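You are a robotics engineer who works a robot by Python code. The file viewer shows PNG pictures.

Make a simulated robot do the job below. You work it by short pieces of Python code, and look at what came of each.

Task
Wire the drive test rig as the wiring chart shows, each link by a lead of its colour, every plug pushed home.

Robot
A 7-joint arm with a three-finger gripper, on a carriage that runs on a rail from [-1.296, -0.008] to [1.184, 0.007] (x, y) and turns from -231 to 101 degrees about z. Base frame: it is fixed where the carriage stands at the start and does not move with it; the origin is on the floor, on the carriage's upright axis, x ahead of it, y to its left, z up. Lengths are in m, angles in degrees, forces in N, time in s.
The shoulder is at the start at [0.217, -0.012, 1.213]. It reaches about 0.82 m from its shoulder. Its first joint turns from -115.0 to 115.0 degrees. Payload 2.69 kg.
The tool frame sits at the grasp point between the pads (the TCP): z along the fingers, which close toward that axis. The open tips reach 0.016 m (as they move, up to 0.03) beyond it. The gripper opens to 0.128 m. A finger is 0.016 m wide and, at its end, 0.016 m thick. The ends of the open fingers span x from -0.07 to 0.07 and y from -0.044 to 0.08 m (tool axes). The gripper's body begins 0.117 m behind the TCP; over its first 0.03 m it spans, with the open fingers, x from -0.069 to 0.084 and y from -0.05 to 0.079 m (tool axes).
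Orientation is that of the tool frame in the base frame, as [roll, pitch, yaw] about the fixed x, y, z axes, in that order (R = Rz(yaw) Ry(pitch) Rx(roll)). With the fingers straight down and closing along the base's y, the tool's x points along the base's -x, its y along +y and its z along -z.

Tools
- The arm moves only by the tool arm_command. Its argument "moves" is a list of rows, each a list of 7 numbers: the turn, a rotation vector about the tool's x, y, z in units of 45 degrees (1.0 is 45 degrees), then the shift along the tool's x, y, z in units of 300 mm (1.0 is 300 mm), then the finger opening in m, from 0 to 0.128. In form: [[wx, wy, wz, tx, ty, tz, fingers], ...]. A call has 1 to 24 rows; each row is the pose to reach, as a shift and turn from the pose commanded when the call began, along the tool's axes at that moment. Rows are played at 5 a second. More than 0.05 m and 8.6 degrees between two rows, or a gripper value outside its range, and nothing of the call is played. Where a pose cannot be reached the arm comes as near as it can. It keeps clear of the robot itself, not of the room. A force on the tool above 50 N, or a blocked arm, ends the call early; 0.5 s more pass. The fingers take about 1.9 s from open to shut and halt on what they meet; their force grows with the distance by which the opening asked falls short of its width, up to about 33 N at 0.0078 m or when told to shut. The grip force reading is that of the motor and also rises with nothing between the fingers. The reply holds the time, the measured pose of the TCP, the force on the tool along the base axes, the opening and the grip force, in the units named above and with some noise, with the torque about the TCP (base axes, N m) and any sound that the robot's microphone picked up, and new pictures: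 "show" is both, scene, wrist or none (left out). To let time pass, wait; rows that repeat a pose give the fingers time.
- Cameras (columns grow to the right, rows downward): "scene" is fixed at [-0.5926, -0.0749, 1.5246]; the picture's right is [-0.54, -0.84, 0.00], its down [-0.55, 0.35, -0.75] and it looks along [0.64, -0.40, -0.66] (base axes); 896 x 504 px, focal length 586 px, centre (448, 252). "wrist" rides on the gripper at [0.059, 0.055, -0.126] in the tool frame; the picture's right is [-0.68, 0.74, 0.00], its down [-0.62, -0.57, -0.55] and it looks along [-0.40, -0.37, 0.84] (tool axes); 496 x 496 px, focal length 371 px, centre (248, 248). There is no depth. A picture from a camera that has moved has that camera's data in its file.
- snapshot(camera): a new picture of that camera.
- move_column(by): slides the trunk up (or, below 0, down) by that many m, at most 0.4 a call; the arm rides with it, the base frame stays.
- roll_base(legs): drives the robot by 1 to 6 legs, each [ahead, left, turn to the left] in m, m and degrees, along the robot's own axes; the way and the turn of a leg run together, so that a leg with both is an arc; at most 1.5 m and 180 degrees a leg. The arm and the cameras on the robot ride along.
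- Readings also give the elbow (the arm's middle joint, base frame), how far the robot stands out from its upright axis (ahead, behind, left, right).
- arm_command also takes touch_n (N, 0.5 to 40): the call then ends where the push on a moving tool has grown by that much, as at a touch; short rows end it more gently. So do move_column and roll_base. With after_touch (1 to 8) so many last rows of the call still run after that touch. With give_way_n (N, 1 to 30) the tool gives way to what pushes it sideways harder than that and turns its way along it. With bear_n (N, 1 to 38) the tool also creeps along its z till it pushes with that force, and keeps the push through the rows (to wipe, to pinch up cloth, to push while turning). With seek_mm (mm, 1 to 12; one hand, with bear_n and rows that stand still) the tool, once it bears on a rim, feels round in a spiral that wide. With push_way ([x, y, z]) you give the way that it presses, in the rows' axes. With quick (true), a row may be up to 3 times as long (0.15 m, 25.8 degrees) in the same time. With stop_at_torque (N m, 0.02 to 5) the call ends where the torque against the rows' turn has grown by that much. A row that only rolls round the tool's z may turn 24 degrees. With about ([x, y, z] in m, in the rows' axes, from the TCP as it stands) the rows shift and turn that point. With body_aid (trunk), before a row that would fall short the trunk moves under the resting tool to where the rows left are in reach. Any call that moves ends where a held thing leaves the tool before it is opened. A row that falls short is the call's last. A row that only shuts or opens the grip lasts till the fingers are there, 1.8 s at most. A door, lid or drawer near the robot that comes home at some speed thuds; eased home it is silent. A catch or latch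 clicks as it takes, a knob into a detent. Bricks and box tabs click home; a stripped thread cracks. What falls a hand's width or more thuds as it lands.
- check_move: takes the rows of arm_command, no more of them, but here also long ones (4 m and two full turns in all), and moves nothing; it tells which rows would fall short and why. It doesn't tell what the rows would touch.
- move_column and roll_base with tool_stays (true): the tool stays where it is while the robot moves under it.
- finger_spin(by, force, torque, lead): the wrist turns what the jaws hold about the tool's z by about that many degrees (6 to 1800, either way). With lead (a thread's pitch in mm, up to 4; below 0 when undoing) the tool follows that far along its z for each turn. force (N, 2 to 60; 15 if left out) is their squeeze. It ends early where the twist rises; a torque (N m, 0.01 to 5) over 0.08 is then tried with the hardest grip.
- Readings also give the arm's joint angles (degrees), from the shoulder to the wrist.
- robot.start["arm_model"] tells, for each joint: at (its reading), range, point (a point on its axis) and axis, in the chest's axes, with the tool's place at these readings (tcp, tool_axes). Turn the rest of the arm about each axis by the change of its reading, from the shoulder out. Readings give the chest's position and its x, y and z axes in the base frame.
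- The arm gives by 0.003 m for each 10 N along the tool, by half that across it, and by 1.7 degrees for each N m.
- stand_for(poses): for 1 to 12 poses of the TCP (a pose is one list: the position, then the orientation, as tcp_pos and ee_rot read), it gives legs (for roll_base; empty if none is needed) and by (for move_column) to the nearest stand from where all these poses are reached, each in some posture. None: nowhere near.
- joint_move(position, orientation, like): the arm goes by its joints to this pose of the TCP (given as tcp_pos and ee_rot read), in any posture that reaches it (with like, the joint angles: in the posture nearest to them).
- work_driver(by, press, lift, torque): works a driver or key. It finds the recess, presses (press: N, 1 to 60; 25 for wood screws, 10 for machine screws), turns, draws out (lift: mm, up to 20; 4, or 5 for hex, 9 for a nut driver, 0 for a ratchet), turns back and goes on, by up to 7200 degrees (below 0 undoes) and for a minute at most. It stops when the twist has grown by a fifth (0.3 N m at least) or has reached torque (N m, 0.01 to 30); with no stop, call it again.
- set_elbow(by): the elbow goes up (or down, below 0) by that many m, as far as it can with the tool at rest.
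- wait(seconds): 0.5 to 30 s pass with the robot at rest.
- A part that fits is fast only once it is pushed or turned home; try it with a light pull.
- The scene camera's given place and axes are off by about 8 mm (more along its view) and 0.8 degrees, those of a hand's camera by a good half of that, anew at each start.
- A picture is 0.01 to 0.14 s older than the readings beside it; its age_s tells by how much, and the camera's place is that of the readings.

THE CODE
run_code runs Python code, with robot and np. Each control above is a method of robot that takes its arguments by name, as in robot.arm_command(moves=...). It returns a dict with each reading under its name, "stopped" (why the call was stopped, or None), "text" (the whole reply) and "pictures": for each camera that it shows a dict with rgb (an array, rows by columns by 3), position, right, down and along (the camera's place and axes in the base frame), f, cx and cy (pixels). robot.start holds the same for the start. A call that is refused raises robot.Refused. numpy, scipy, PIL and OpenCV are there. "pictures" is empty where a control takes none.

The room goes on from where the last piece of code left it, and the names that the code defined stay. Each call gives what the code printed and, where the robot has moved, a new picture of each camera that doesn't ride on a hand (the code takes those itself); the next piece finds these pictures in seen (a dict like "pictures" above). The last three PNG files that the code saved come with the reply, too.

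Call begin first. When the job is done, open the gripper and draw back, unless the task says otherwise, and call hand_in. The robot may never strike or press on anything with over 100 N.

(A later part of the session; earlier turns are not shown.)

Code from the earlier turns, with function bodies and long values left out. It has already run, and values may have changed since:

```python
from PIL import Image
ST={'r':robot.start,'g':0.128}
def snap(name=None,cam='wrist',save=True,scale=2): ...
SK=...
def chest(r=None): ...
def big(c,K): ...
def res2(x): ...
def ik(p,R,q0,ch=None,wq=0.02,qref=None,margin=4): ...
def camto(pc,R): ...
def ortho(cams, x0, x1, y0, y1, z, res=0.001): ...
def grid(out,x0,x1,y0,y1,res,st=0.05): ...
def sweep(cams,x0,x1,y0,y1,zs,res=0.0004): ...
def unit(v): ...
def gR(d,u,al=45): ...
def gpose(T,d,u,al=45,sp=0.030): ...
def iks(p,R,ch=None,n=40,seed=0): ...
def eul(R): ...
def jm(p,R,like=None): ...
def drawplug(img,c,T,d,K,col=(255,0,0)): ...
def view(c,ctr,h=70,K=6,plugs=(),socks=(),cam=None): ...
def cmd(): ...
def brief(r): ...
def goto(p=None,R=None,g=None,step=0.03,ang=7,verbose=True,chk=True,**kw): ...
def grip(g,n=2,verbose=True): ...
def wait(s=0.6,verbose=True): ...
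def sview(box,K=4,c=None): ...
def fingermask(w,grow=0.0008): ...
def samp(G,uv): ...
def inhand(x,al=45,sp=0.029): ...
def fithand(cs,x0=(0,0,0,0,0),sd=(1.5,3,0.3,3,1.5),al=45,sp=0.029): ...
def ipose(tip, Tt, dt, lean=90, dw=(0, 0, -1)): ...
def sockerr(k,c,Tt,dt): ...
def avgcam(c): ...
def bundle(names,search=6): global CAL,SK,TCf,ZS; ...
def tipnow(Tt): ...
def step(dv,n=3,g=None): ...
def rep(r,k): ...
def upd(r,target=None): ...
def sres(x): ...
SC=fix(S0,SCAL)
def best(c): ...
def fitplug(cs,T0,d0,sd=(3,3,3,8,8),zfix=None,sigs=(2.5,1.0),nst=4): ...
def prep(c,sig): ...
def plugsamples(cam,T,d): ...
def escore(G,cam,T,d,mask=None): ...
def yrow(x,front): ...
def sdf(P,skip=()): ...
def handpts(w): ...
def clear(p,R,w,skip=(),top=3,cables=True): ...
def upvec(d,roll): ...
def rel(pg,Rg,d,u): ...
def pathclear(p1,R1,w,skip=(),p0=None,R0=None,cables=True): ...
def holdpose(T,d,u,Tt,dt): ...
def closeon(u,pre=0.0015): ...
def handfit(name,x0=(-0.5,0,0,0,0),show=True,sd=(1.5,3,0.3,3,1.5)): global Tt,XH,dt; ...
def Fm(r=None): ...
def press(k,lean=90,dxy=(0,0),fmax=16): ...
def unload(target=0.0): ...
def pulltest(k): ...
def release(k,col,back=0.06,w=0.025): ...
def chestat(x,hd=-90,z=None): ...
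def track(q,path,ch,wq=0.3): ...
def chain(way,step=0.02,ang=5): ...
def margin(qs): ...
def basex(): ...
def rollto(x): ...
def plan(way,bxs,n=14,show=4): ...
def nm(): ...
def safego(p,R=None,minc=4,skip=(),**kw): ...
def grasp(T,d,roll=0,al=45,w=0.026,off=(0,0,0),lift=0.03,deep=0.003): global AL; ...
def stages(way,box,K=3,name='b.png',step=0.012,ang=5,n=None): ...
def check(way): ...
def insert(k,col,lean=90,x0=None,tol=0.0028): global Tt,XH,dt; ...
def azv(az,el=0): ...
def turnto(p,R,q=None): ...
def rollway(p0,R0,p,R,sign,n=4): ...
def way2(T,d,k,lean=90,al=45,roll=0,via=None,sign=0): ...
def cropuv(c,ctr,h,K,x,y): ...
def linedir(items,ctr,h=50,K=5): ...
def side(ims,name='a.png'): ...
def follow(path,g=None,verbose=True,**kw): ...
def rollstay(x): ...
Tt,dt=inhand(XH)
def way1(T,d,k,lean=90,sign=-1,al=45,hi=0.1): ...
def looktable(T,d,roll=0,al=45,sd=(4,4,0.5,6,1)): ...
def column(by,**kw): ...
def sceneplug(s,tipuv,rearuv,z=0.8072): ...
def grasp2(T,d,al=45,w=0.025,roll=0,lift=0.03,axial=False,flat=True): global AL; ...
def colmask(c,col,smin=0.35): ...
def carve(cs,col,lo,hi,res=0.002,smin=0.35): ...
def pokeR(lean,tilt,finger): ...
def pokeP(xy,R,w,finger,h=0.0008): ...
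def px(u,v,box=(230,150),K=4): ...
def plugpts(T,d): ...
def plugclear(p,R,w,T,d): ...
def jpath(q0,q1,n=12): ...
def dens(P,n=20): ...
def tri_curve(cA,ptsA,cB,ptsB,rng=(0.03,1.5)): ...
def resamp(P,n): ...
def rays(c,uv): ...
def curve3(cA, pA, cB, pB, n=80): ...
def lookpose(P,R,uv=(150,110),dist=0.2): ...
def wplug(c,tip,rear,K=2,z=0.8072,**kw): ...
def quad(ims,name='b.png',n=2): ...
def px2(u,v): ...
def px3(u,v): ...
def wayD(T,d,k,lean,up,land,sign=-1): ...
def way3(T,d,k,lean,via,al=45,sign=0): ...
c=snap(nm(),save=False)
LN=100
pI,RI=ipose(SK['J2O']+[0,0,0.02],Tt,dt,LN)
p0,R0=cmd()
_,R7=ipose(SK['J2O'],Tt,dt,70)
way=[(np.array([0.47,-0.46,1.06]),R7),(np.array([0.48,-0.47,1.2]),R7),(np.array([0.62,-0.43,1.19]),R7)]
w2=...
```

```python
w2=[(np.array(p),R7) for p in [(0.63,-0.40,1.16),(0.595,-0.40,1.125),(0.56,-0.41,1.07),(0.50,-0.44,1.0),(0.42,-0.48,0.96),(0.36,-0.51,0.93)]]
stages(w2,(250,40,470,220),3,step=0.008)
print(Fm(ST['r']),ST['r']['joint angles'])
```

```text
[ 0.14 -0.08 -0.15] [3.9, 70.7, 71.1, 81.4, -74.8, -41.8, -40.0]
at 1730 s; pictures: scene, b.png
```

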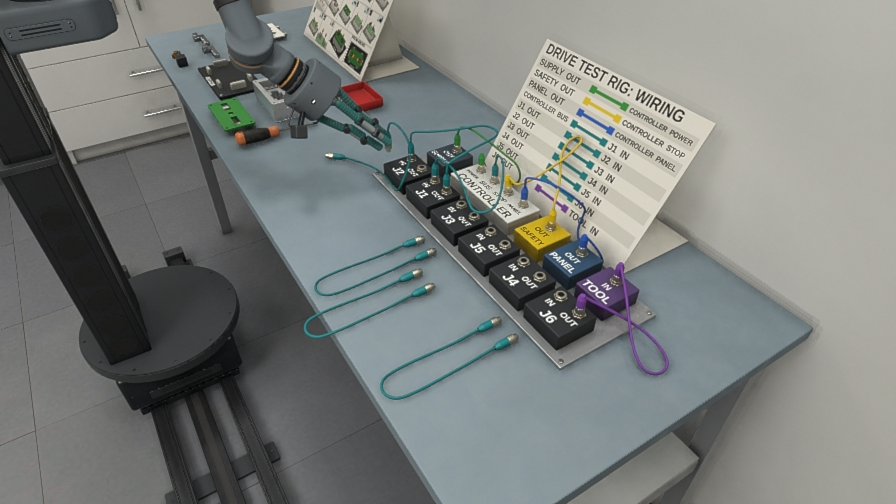

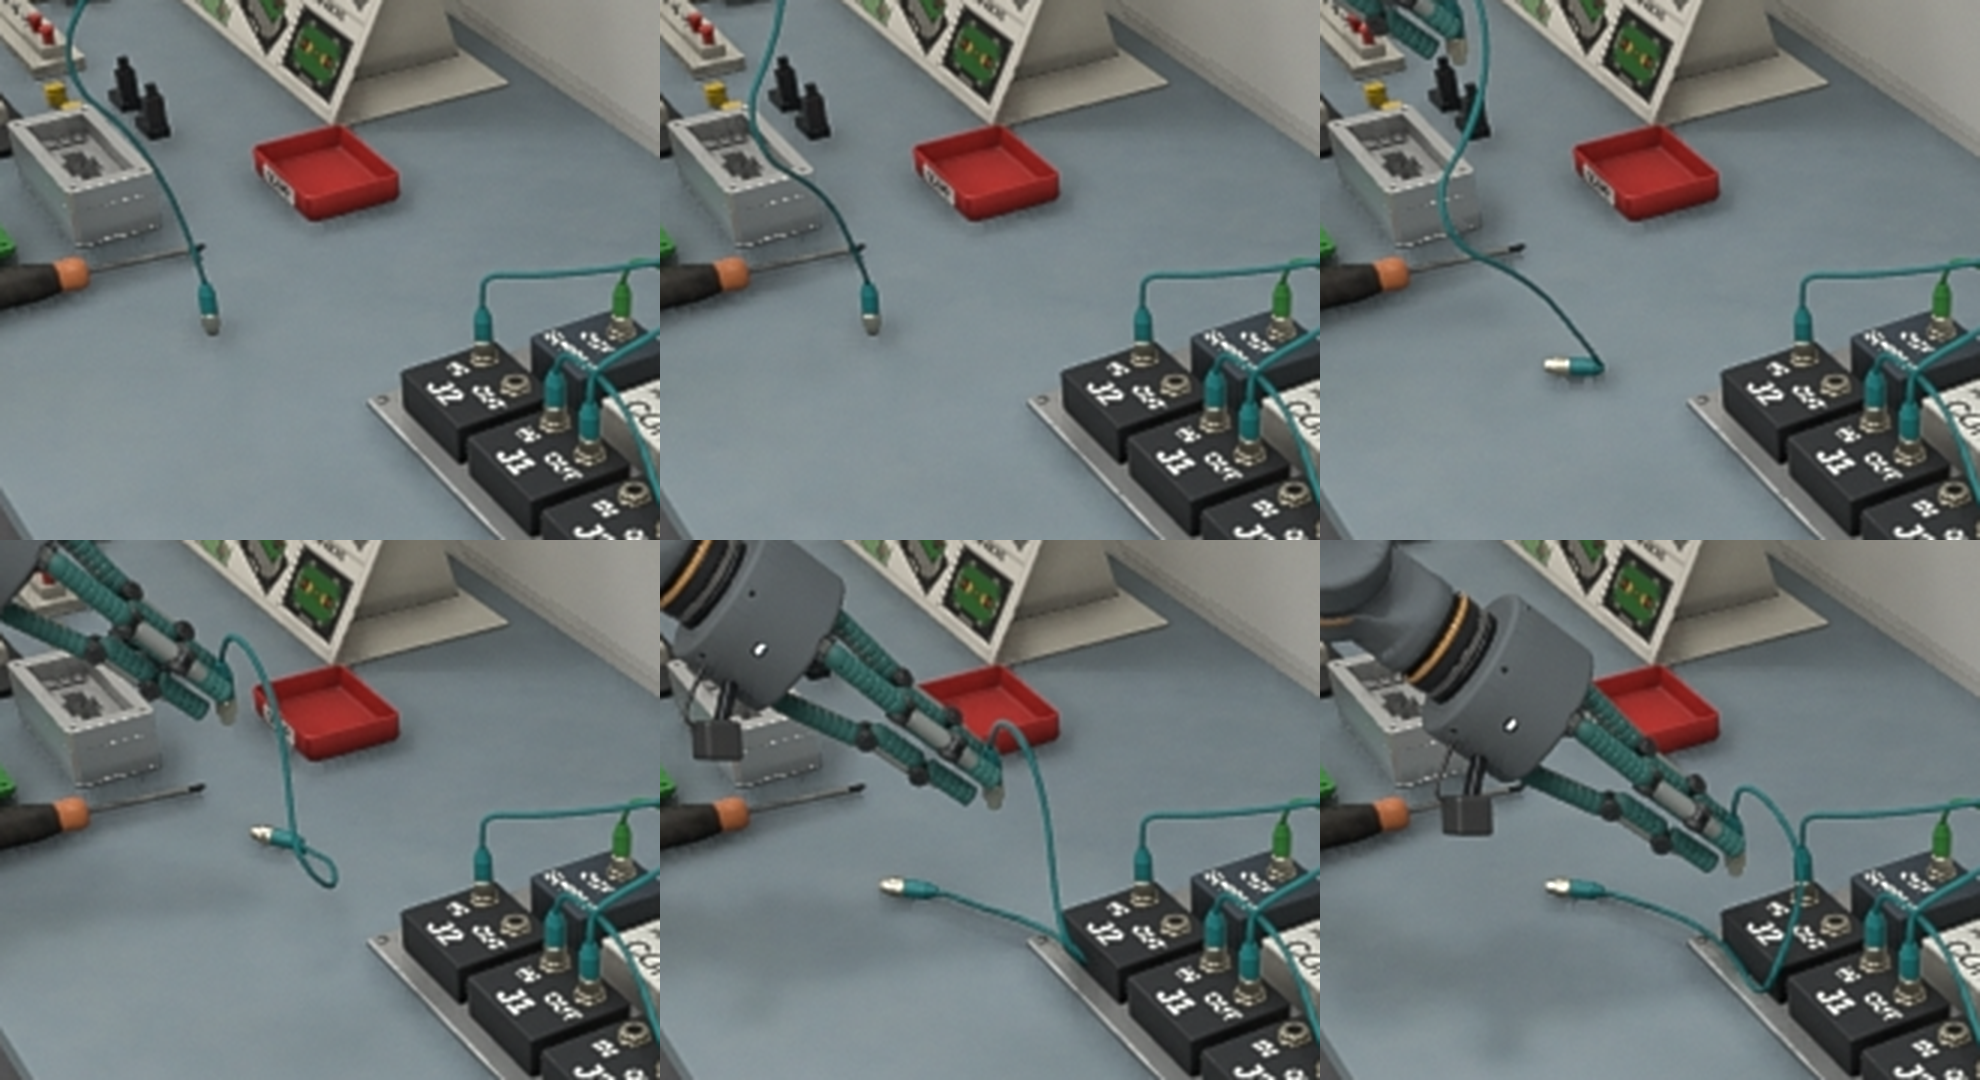

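```python
LN=97
pI,RI=ipose(SK['J2O']+[0,0,0.02],Tt,dt,LN)
print(clear(pI-[0,0,0.028],RI,0.025,(),4,False))
stages([(pI+[0,0.05,0.01],RI),(pI,RI)],(300,70,500,230),4,step=0.008)
print(Fm(ST['r']),ST['r']['joint angles'])
c=snap(nm(),save=False); Image.fromarray(big(c,2)).save('a.png')
```

```text
[(-0.6, 'J2', 'Atip'), (6.3, 'skJ2O', 'Atip'), (11.1, 'skJ2I', 'Ctip'), (19.1, 'skJ1I', 'Bkn')]
[0.12 0.03 0.18] [44.5, 20.6, 88.0, 42.5, -103.7, -60.6, -6.7]
at 1738 s; pictures: scene, b.png, a.png
```

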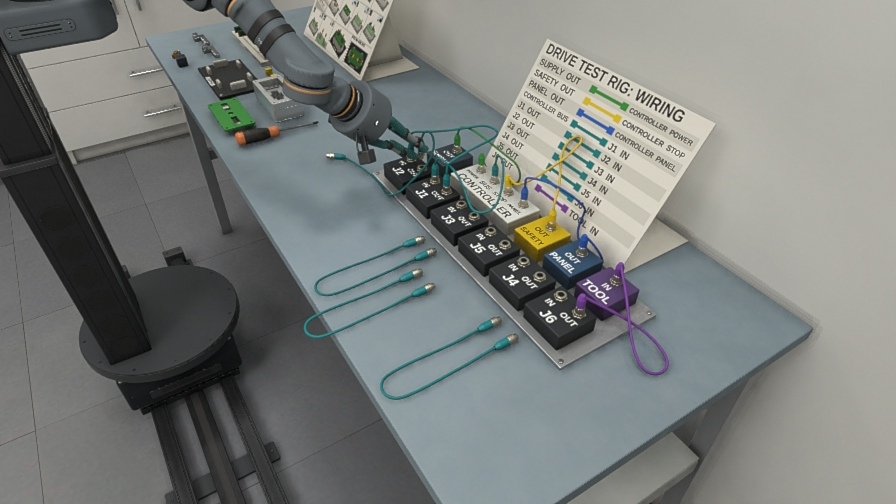

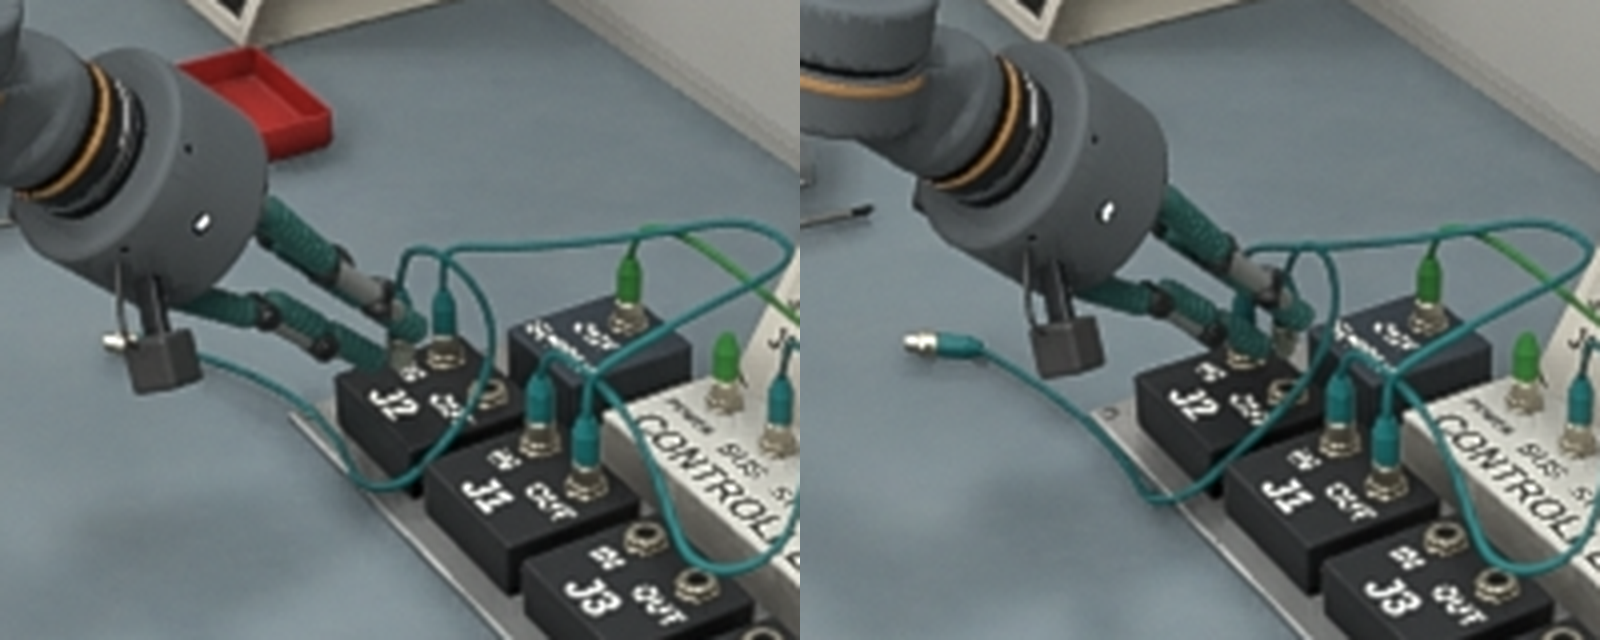

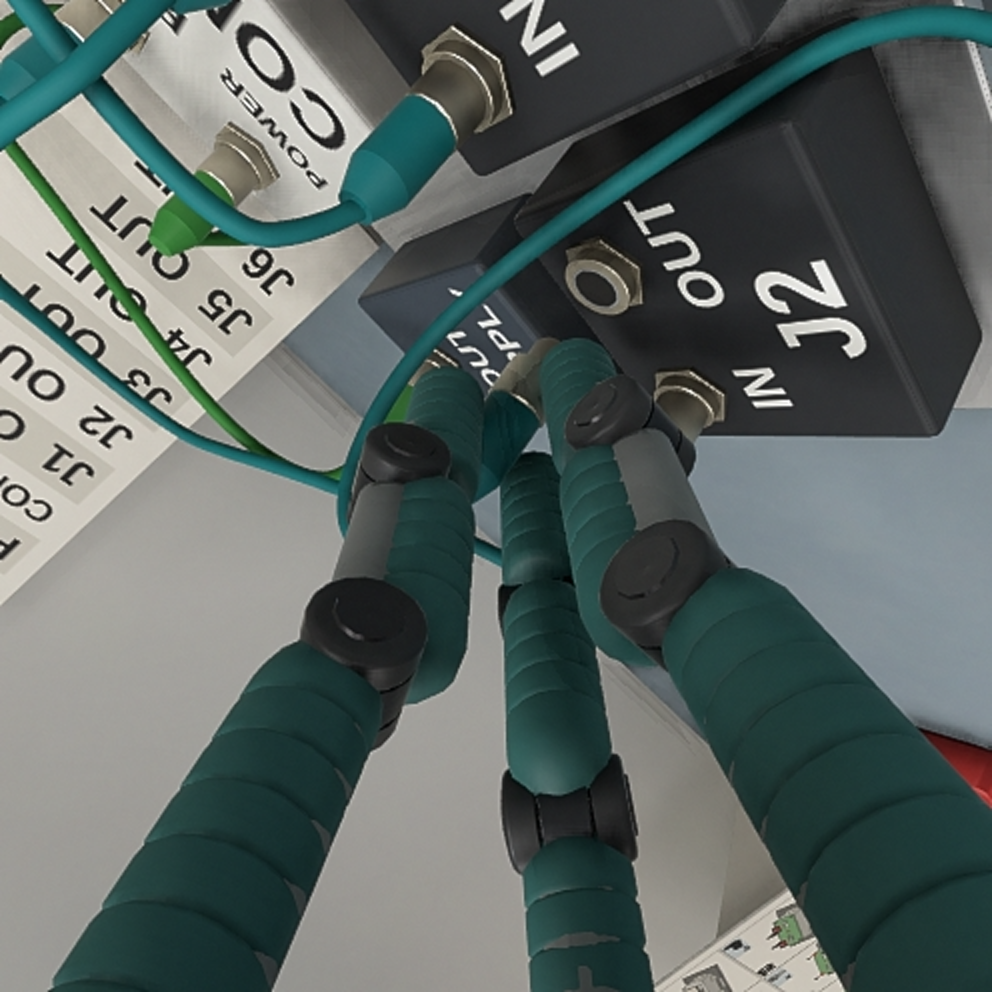

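```python
ok=insert('J2O','teal',lean=LN); print(ok)
if ok: safego(cmd()[0]+[0,0.03,0.03],step=0.01,touch_n=3); safego(cmd()[0]+[0,0.0,0.08],step=0.02)
s=snap(nm(),'scene',save=False)
sview((290,70,490,230),6,s).save('b.png')
```

```text
inhand [-1.3   0.45  0.04  2.86 -0.44] 105 w 0.0162
sock (array([ 0.0006, -0.001 ,  0.    ]), array([-0.0003,  0.0019,  0.0213]), array([-0.0003,  0.0397, -0.9992]))
J2O OK -0.4:0.1(0.2,0.5) -0.3:1.1(0.6,-1.1) 0.8:2.4(2.0,-1.6) 1.1:3.9(1.3,-0.7) 2.3:6.7(2.0,-0.5) 3.1:7.4(1.9,-0.0) 3.4:8.2(2.3,-0.4) 3.7:10.6(2.6,0.1) 6.0:9.6(2.1,-0.1) heard: snap 8.2:8.8(3.2,0.9) 8.4:10.4(3.1,1.6) 8.5:12.8(3.9,1.8) 8.3:16.1(3.7,1.3)
pull [ 0.5 -0.6 -1.6] rise mm 1.0 depth 7.3 [ 1.  -0.9 -0.5]
True
at 1774 s; pictures: scene, a.png, b.png
```

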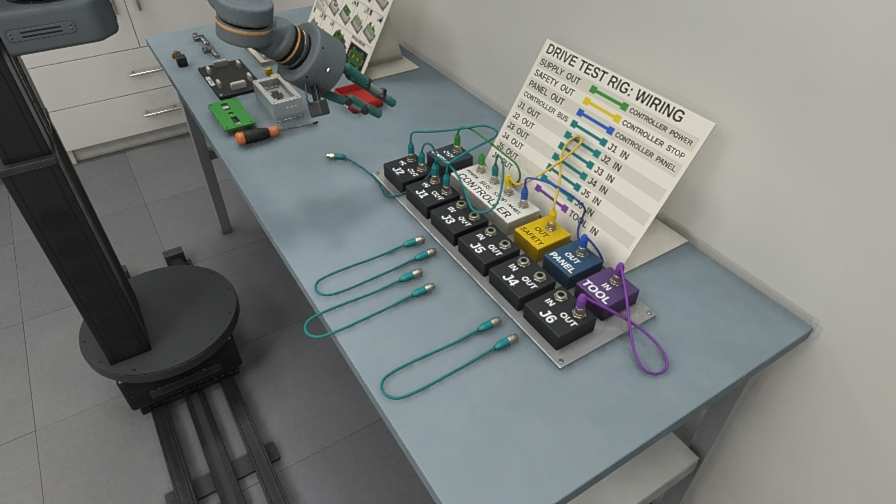

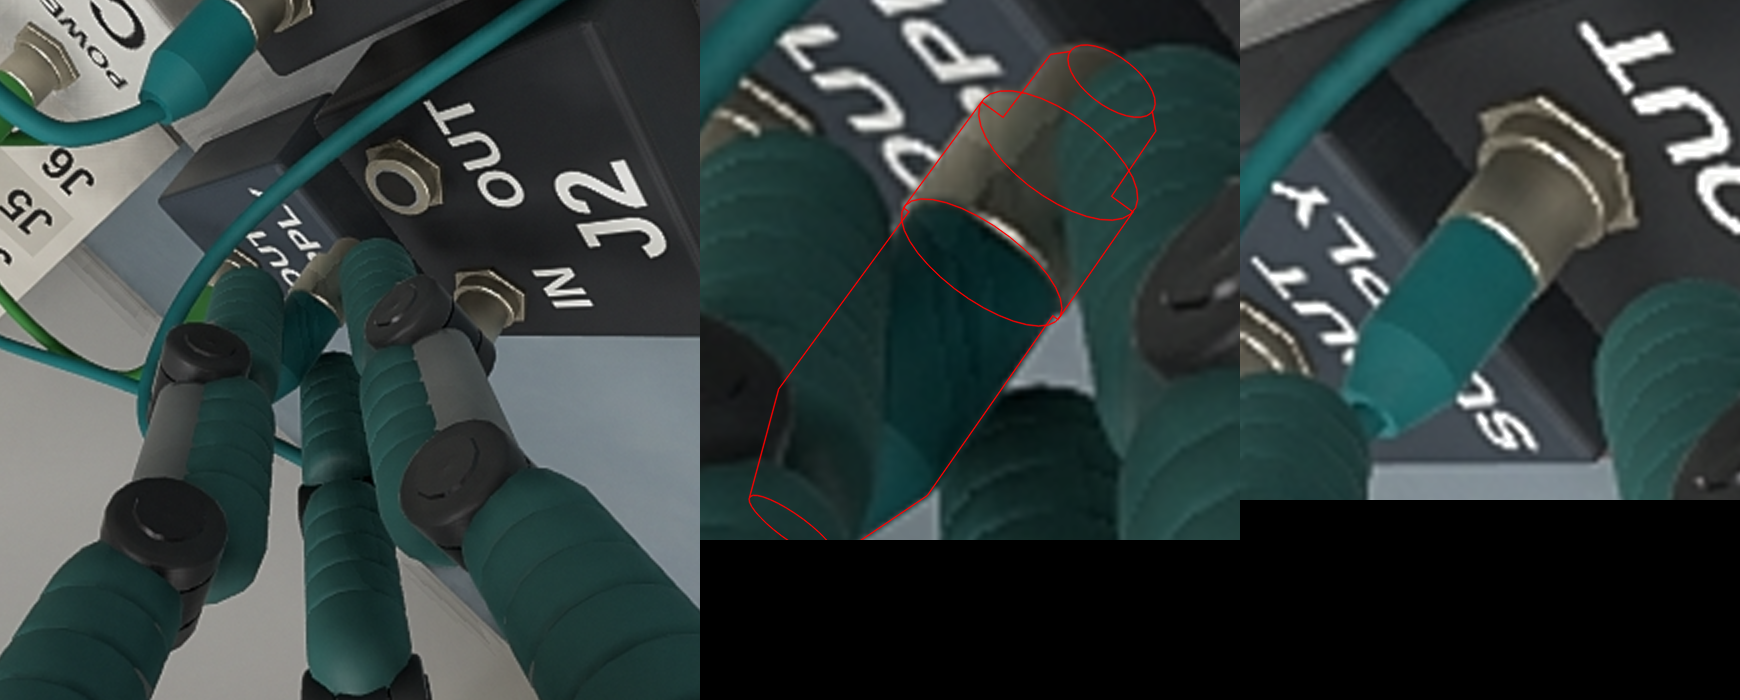

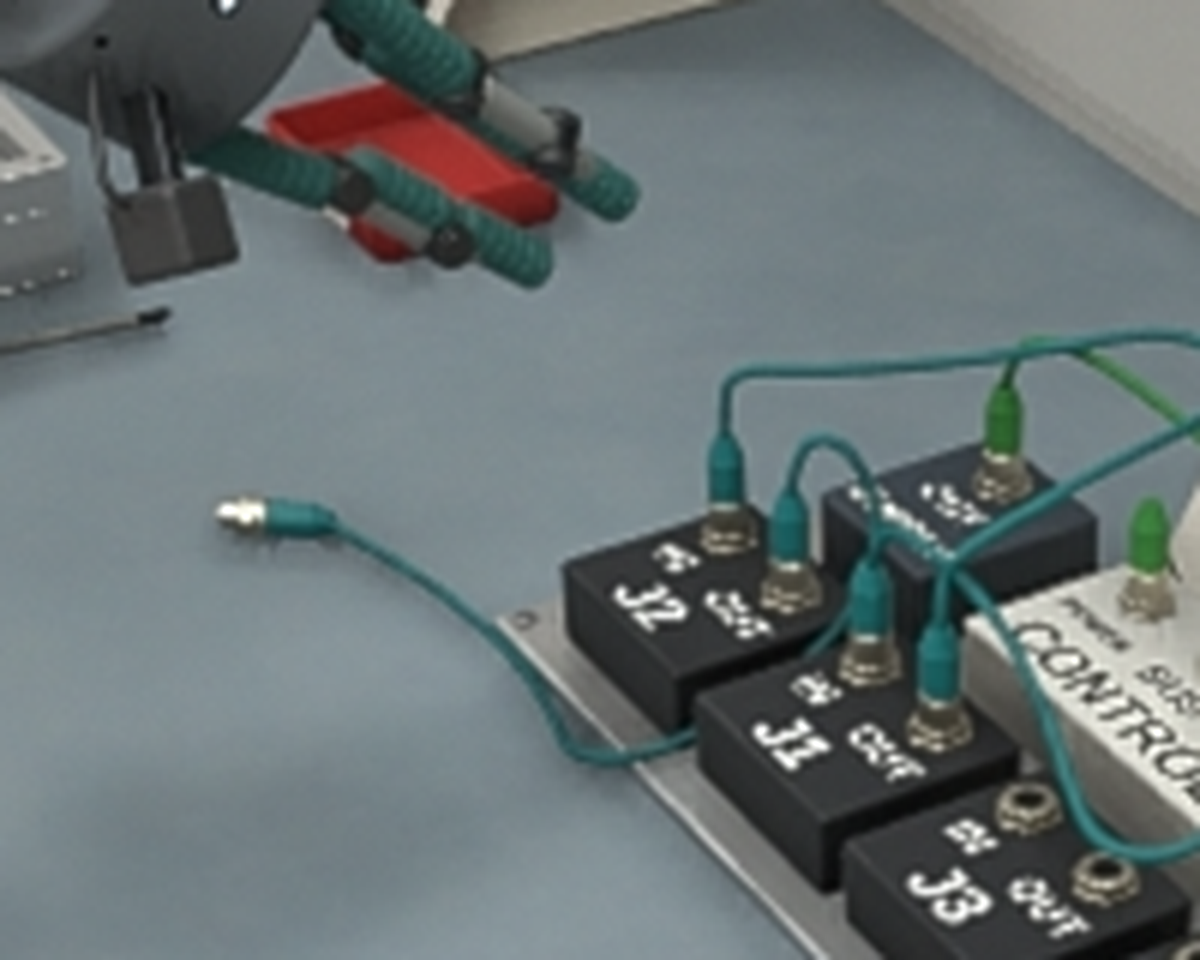

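```python
T,d=sceneplug(s,px(216,514,(290,70),6),px(337,520,(290,70),6)); T=T+[-0.002,0.002,0]
AL=45;SP=0.029
pg,Rg=gpose(T,d,upvec(d,0),45,SP); print(clear(pg,Rg,0.025,(),4,False))
W=way3(T,d,'J3I',100,(0.33,-0.49,1.03))
bx,q=plan(W,[-0.05,0.05,0.15,0.25,0.55,0.65,0.7],show=8)
```

```text
len 0.046943121407816125
fit [ 0.5347 -0.4658  0.8072] [0.6948 0.7192 0.005 ] az 46.0 el 0.3 [-1.9 -0.7 -0.1  7.4  0.3] 108
[(-1.2, 'table', 'Btip'), (29.8, 'skJ2I', 'body'), (46.6, 'J2', 'body'), (52.8, 'plate', 'Bkn')]
plan 20 0.55 [   9.   12.   64.   76. -133. -100.  135.] [97. 45. 55. 21. 23. 66. 38.] 10
plan 19 0.55 [   6.   16.   65.   75. -133. -101.  135.] [88. 37. 57. 27. 22. 65. 38.] 9
plan 17 0.15 [  5. -34.  70.  62.  21.  85. -66.] [40. 25. 56. 12. 89. 80. 84.] 7
plan 5 0.25 [ -16.    6.   61.   84. -118.  -83.  143.] [18. 12. 52.  9. 42. 82. 30.] 13
plan -8 0.25 [ -20.   11.   62.   83. -119.  -84.  143.] [-1. -2. 54. 15. 41. 81. 30.] 11
plan -10 0.15 [ -7. -18.  67.  69.  21.  84. -71.] [ 5. -3. 57. 30. 66. 81. 42.] 10
plan -11 0.15 [ -23.    3.   66.   72. -113.  -85.  154.] [-2.  7. 53. 13. 47. 80. 20.] 14
plan -31 0.25 [ 16. -37.  65.  74.  19.  84. -75.] [-23. -25.  61.  37.  93.  82.  46.] 11
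at 1774 s; pictures: none, as the robot has not moved
```

```python
def approach(W,bx,q,hz=0.12,y=-0.47):
    grip(0.06,1,False)
    safego(np.array([cmd()[0][0],y,max(cmd()[0][2],1.05)]),step=0.02); safego(np.array([cmd()[0][0],y,1.12]),step=0.02)
    rollto(bx)
    hv=W[0][0]+[0,0,hz]
    q1=track(q,[(hv,W[0][1])]*3,chest())[-1]
    J=jpath(ST['r']['joint angles'],q1,12); cm=min(o[3] for o in J); print('joint path',cm,'zmin',min(o[0][2] for o in J),'ymin',min(min(o[0][1],o[2][1]) for o in J))
    if cm[0]<110: raise RuntimeError('low joint path')
    jm(hv,W[0][1],q1)
    t=check(W); print(t)
    safego(*W[0],step=0.025); return t.startswith('every')
okp=approach(W,bx,q)
T,d=looktable(T,d,sd=(3,3,0.3,6,0.7))
c=snap(nm(),save=False); Image.fromarray(big(c,2)).save('b.png')
```

```text
base [0.5499, 0.0042, -90.3] [0.0113, -0.4731, 1.1196] None
joint path (165.8, 'skJ2I', 'Btip') zmin 1.1 ymin -0.64
t 1782.3 p [0.5055, -0.4936, 1.1117] rot [134.8, -0.3, 136.2] F [-0.3, 0.6, 0.2] T [-0.03, -0.02, -0.02] w 0.0604 gf 0.2
[11.7, 7.3, 49.6, 75.6, -122.1, -119.7, 151.0]
every row is in reach
fit [ 0.5301 -0.4604  0.8072] [0.6185 0.7857 0.0044] az 51.8 el 0.3 [ 0.7 -2.2 -0.1 -5.8 -0. ] 147
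fit [ 0.5301 -0.4603  0.8071] [0.6142 0.7892 0.0024] az 52.1 el 0.1 [ 0.   0.  -0.1 -0.3 -0.1] 130
at 1788 s; pictures: scene, a.png, b.png
```

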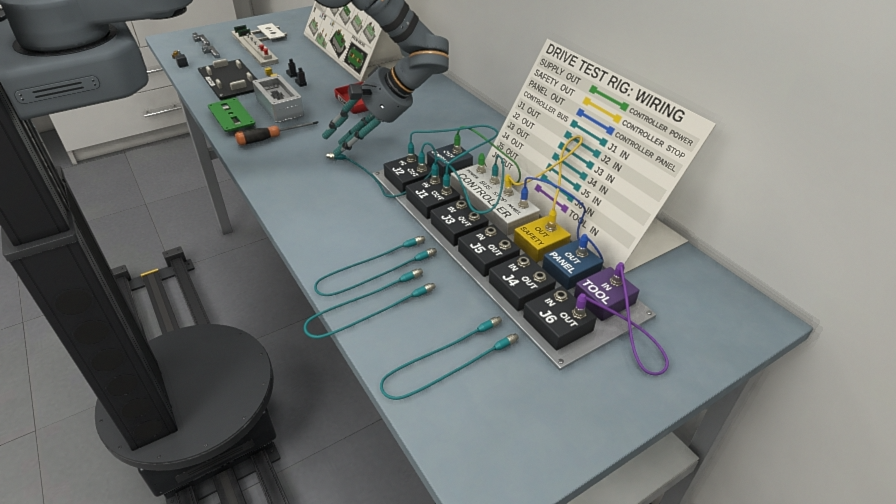

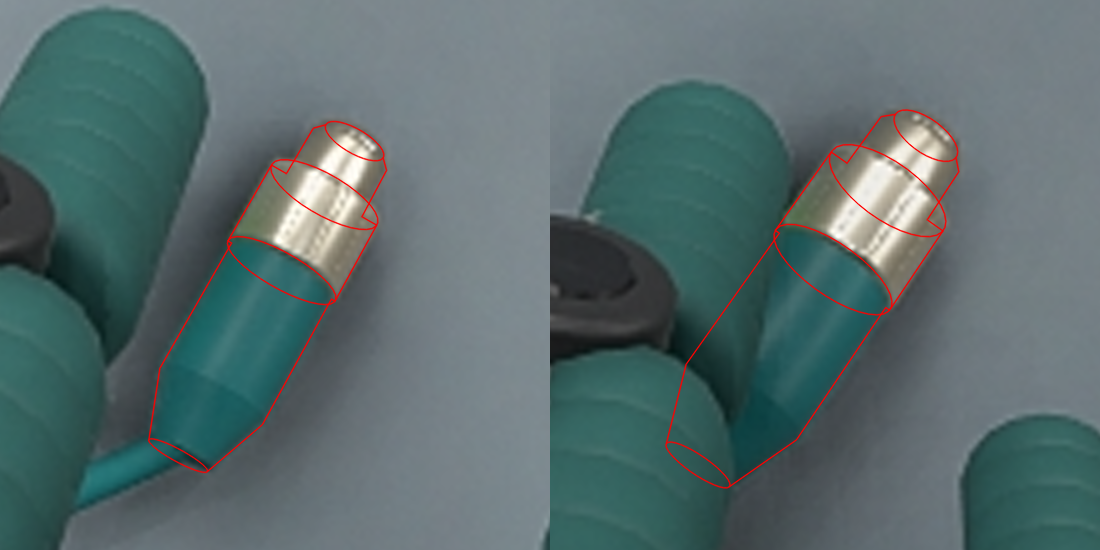

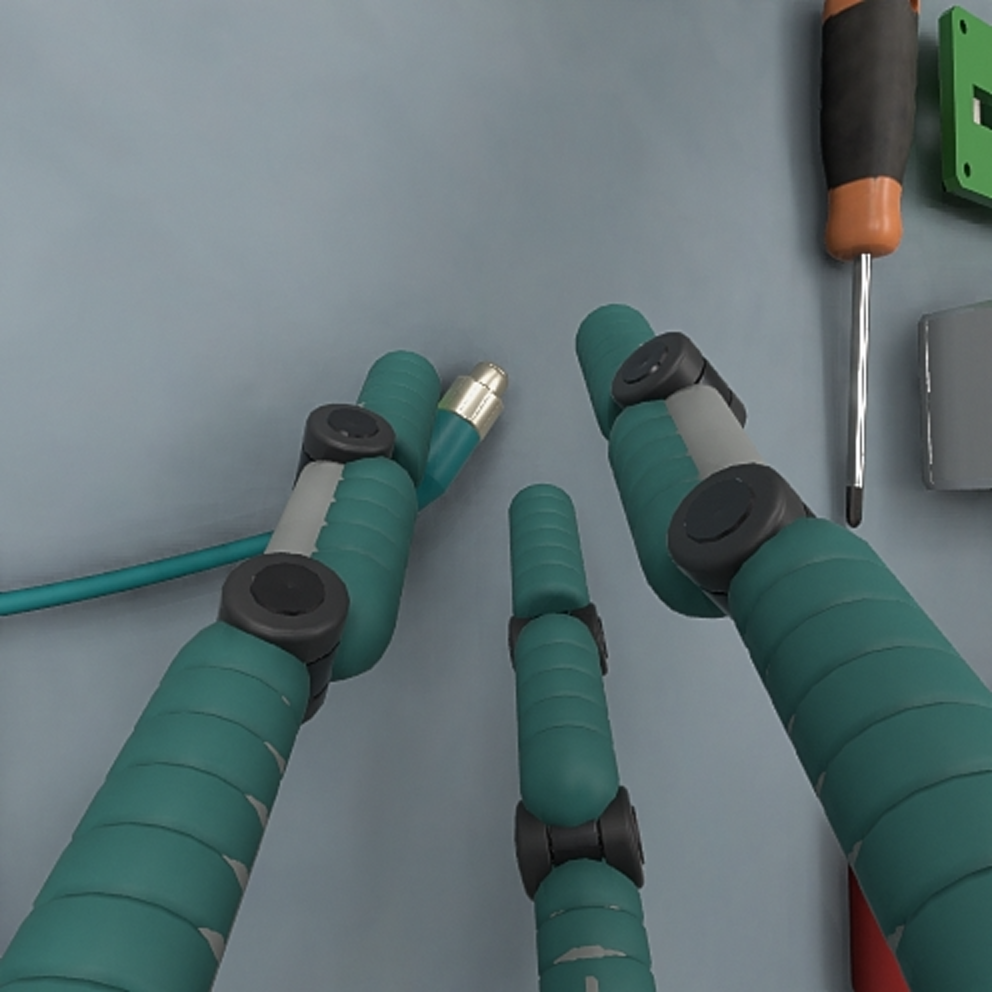

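```python
W=way3(T,d,'J3I',100,(0.33,-0.49,1.03)); t=check(W); print(t)
ok=False
if t.startswith('every'): ok,T,d=grasp2(T,d); print(ok)
if ok:
    LN=100; pI,RI=ipose(SK['J3I']+[0,0,0.02],Tt,dt,LN)
    p0,R0=cmd(); a=np.array([0.45,-0.48,0.98])
    stages([(a,R0)]+rollway(a,R0,np.array([0.30,-0.48,1.04]),RI,0,3),(300,40,540,240),3)
    print(Fm(ST['r']))
```

```text
every row is in reach
fit [ 0.5296 -0.4603  0.8072] [ 0.6086  0.7935 -0.0011] az 52.5 el -0.1 [-0.3 -0.2 -0.  -0.4 -0.1] 116
cage [ 3.7  0.7 -1.4] moved 0.3 mm 0.4 deg
  touch: stopped in row 4: the force on the tool changed by as much a [0.5045, -0.492, 0.8326]
t 1799.3 p [0.504, -0.492, 0.8319] rot [134.7, 0.1, 142.1] F [0.44, -0.16, 2.81] T [0.01, -0.03, -0.03] w 0.0168 gf 25.6
rel [ 1.7 -0.   0.7] [ 1.  -0.4  1.1]
inhand [-1.43 -0.99  0.01 -0.28 -1.12] 97 w 0.0168
True
[-0.17 -0.15 -0.4 ]
at 1814 s; pictures: scene, a.png, b.png
```

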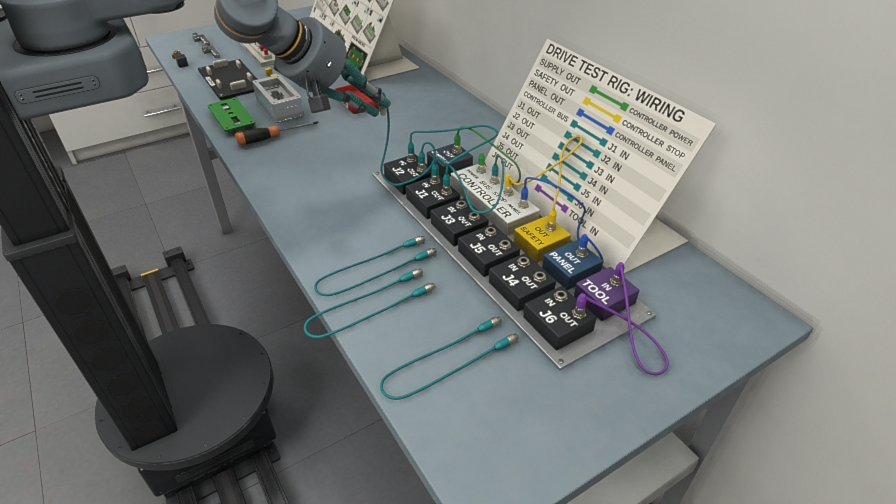

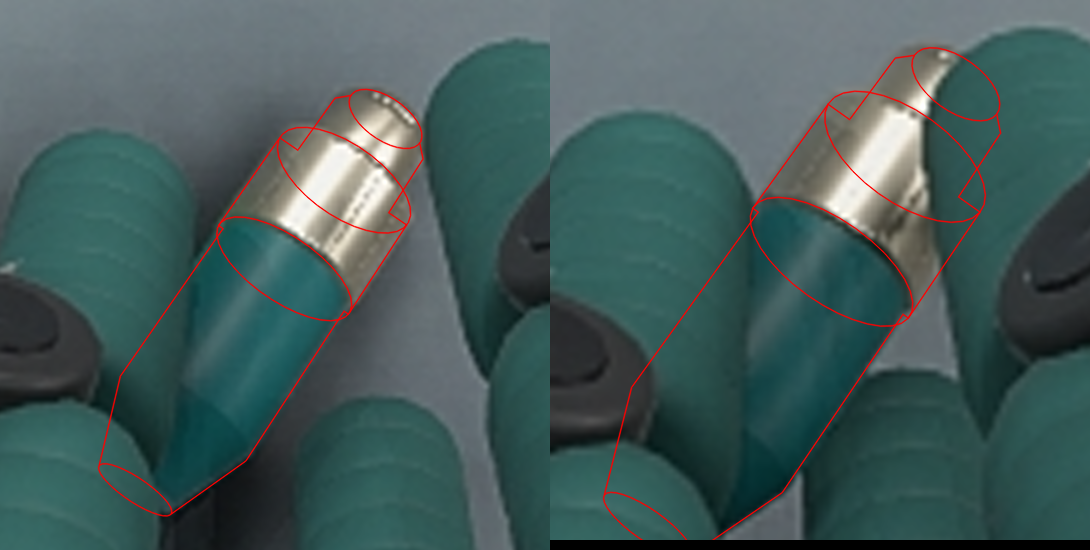

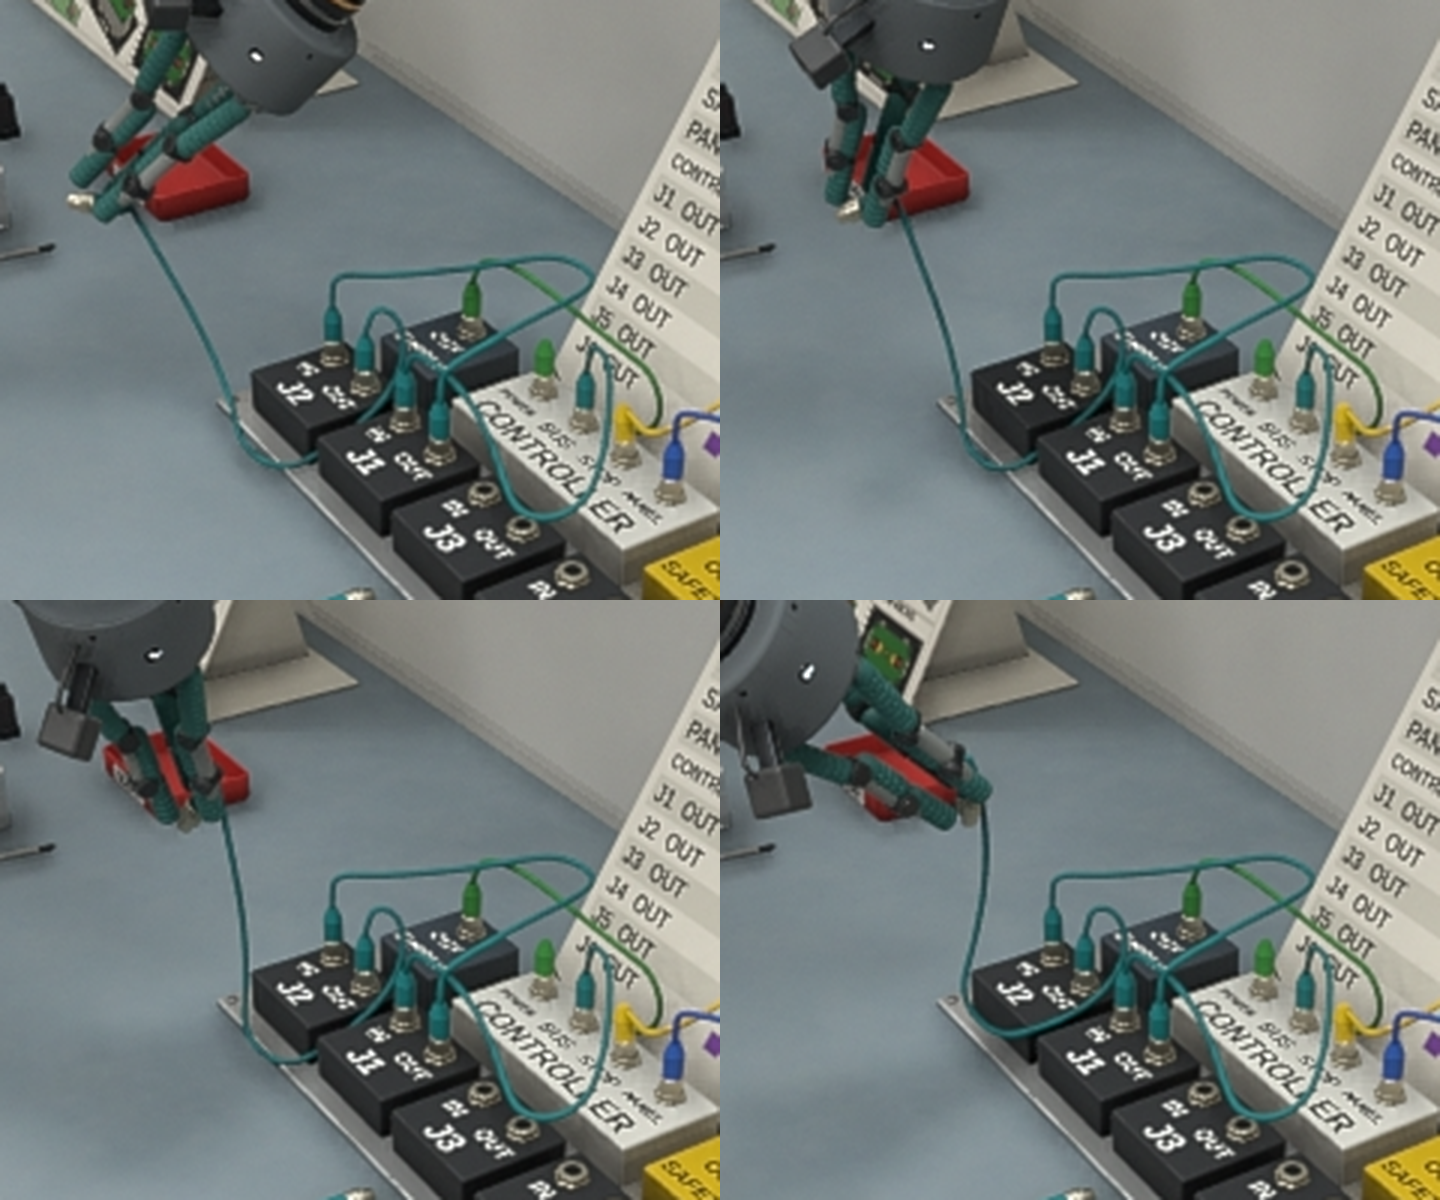

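```python
stages([(np.array([0.20,-0.50,1.02]),RI),(pI+[0,0.07,0.04],RI)],(360,90,560,250),4,step=0.01)
print(Fm(ST['r']))
c=snap(nm(),save=False); Image.fromarray(big(c,2)).save('a.png')
```

```text
[-0.08  0.13 -0.17]
at 1823 s; pictures: scene, b.png, a.png
```

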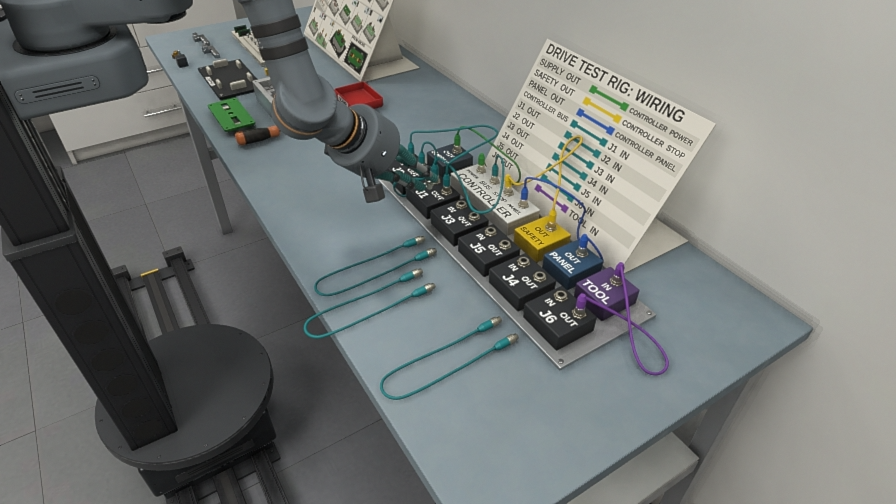

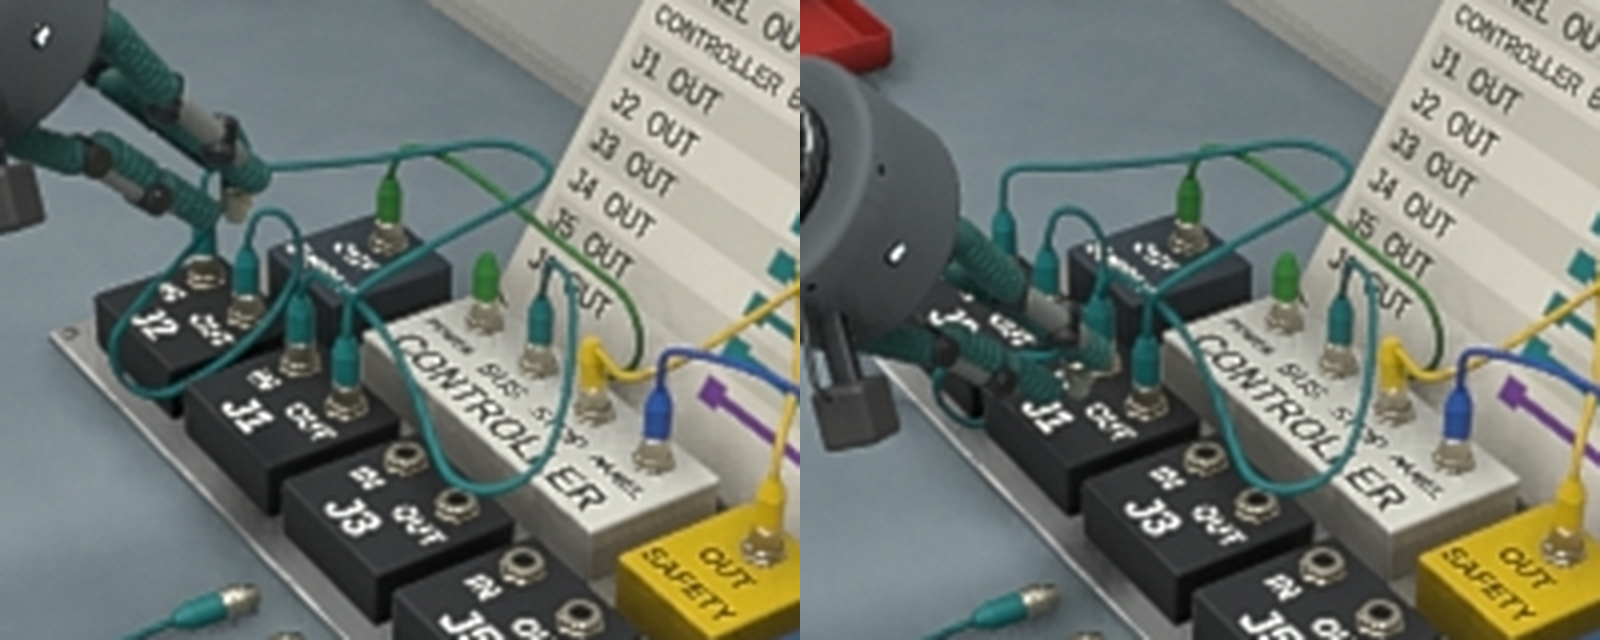

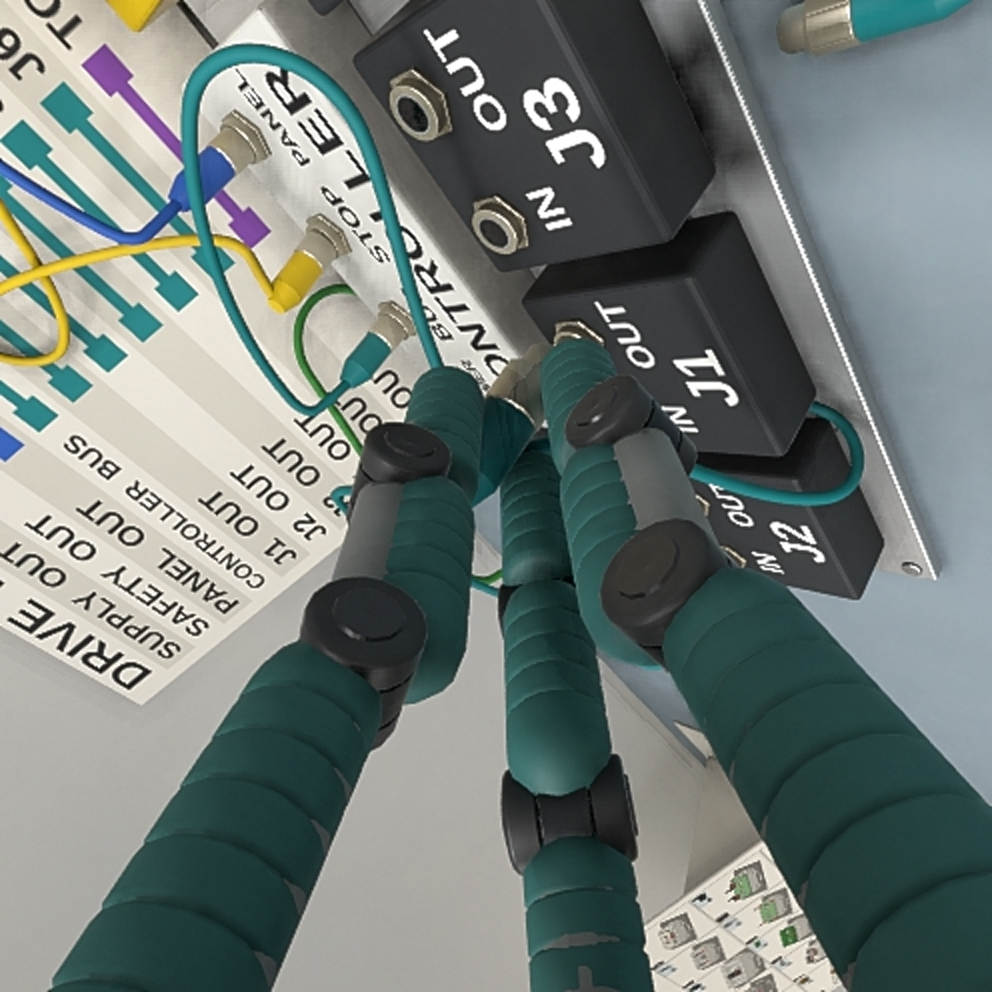

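```python
s=snap(nm(),'scene',save=False)
pw=np.array([(437,365),(418,300),(395,220),(365,140),(320,80),(262,54),(212,68),(192,120),(197,200),(222,290),(262,365),(300,408),(330,402),(352,378)])/2
ps=[px(u-800,v,(360,90),4) for u,v in [(1172,315),(1200,360),(1225,420),(1248,472),(1285,492),(1330,478),(1360,430),(1372,360),(1375,300),(1358,266),(1343,275),(1341,300)]]
C=curve3(best(c),pw,SC,ps); print(C[::3].round(3))
view(c,tipnow(Tt)+[0,0,0.03],h=70,K=6).save('a.png')
```

```text
len 0.311 err 1.9 mm
[[ 0.175 -0.581  0.904]
 [ 0.174 -0.596  0.892]
 [ 0.152 -0.591  0.884]
 [ 0.13  -0.584  0.879]
 [ 0.107 -0.583  0.875]
 [ 0.087 -0.592  0.881]
 [ 0.084 -0.613  0.89 ]
 [ 0.097 -0.631  0.898]
 [ 0.114 -0.647  0.904]
 [ 0.131 -0.662  0.908]
 [ 0.15  -0.676  0.909]
 [ 0.17  -0.689  0.909]
 [ 0.192 -0.695  0.907]
 [ 0.202 -0.695  0.888]]
at 1825 s; pictures: a.png
```

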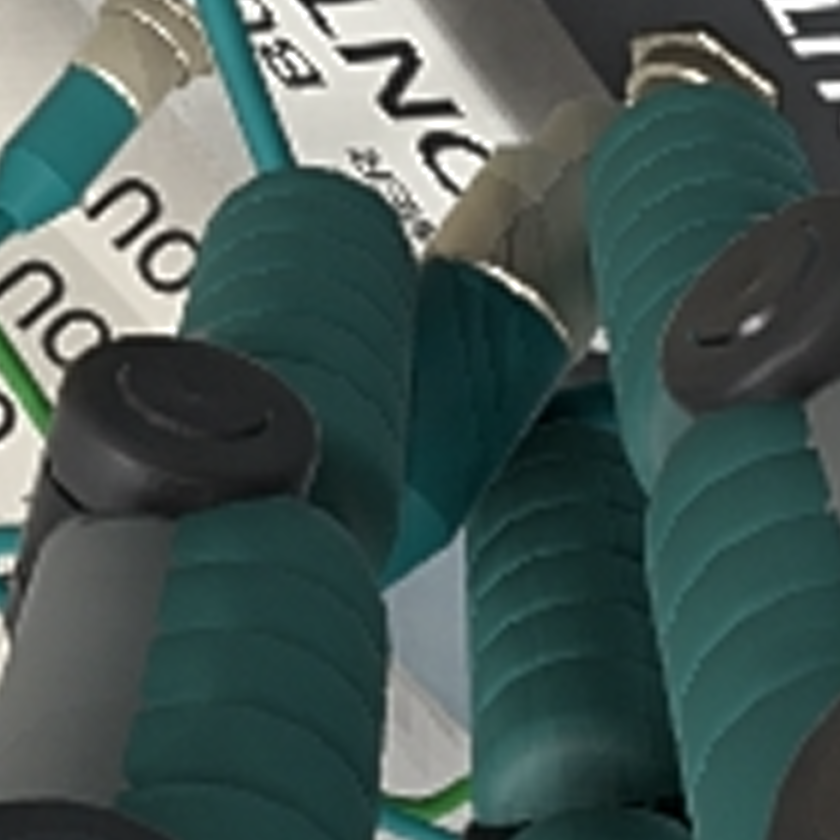

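```python
pI,RI=ipose(SK['J3I']+[0,0,0.011],Tt,dt,LN)
safego(pI+[0,0.05,0],RI,step=0.008)
r=goto(pI,RI,step=0.005,touch_n=3,verbose=False); wait(0.5,False); print(r['stopped'],Fm(ST['r']))
sview((360,90,560,250),5).save('b.png')
c=snap(nm(),save=False); Image.fromarray(big(c,2)).save('a.png')
```

```text
None [-0.06  0.08  0.  ]
at 1833 s; pictures: scene, b.png, a.png
```

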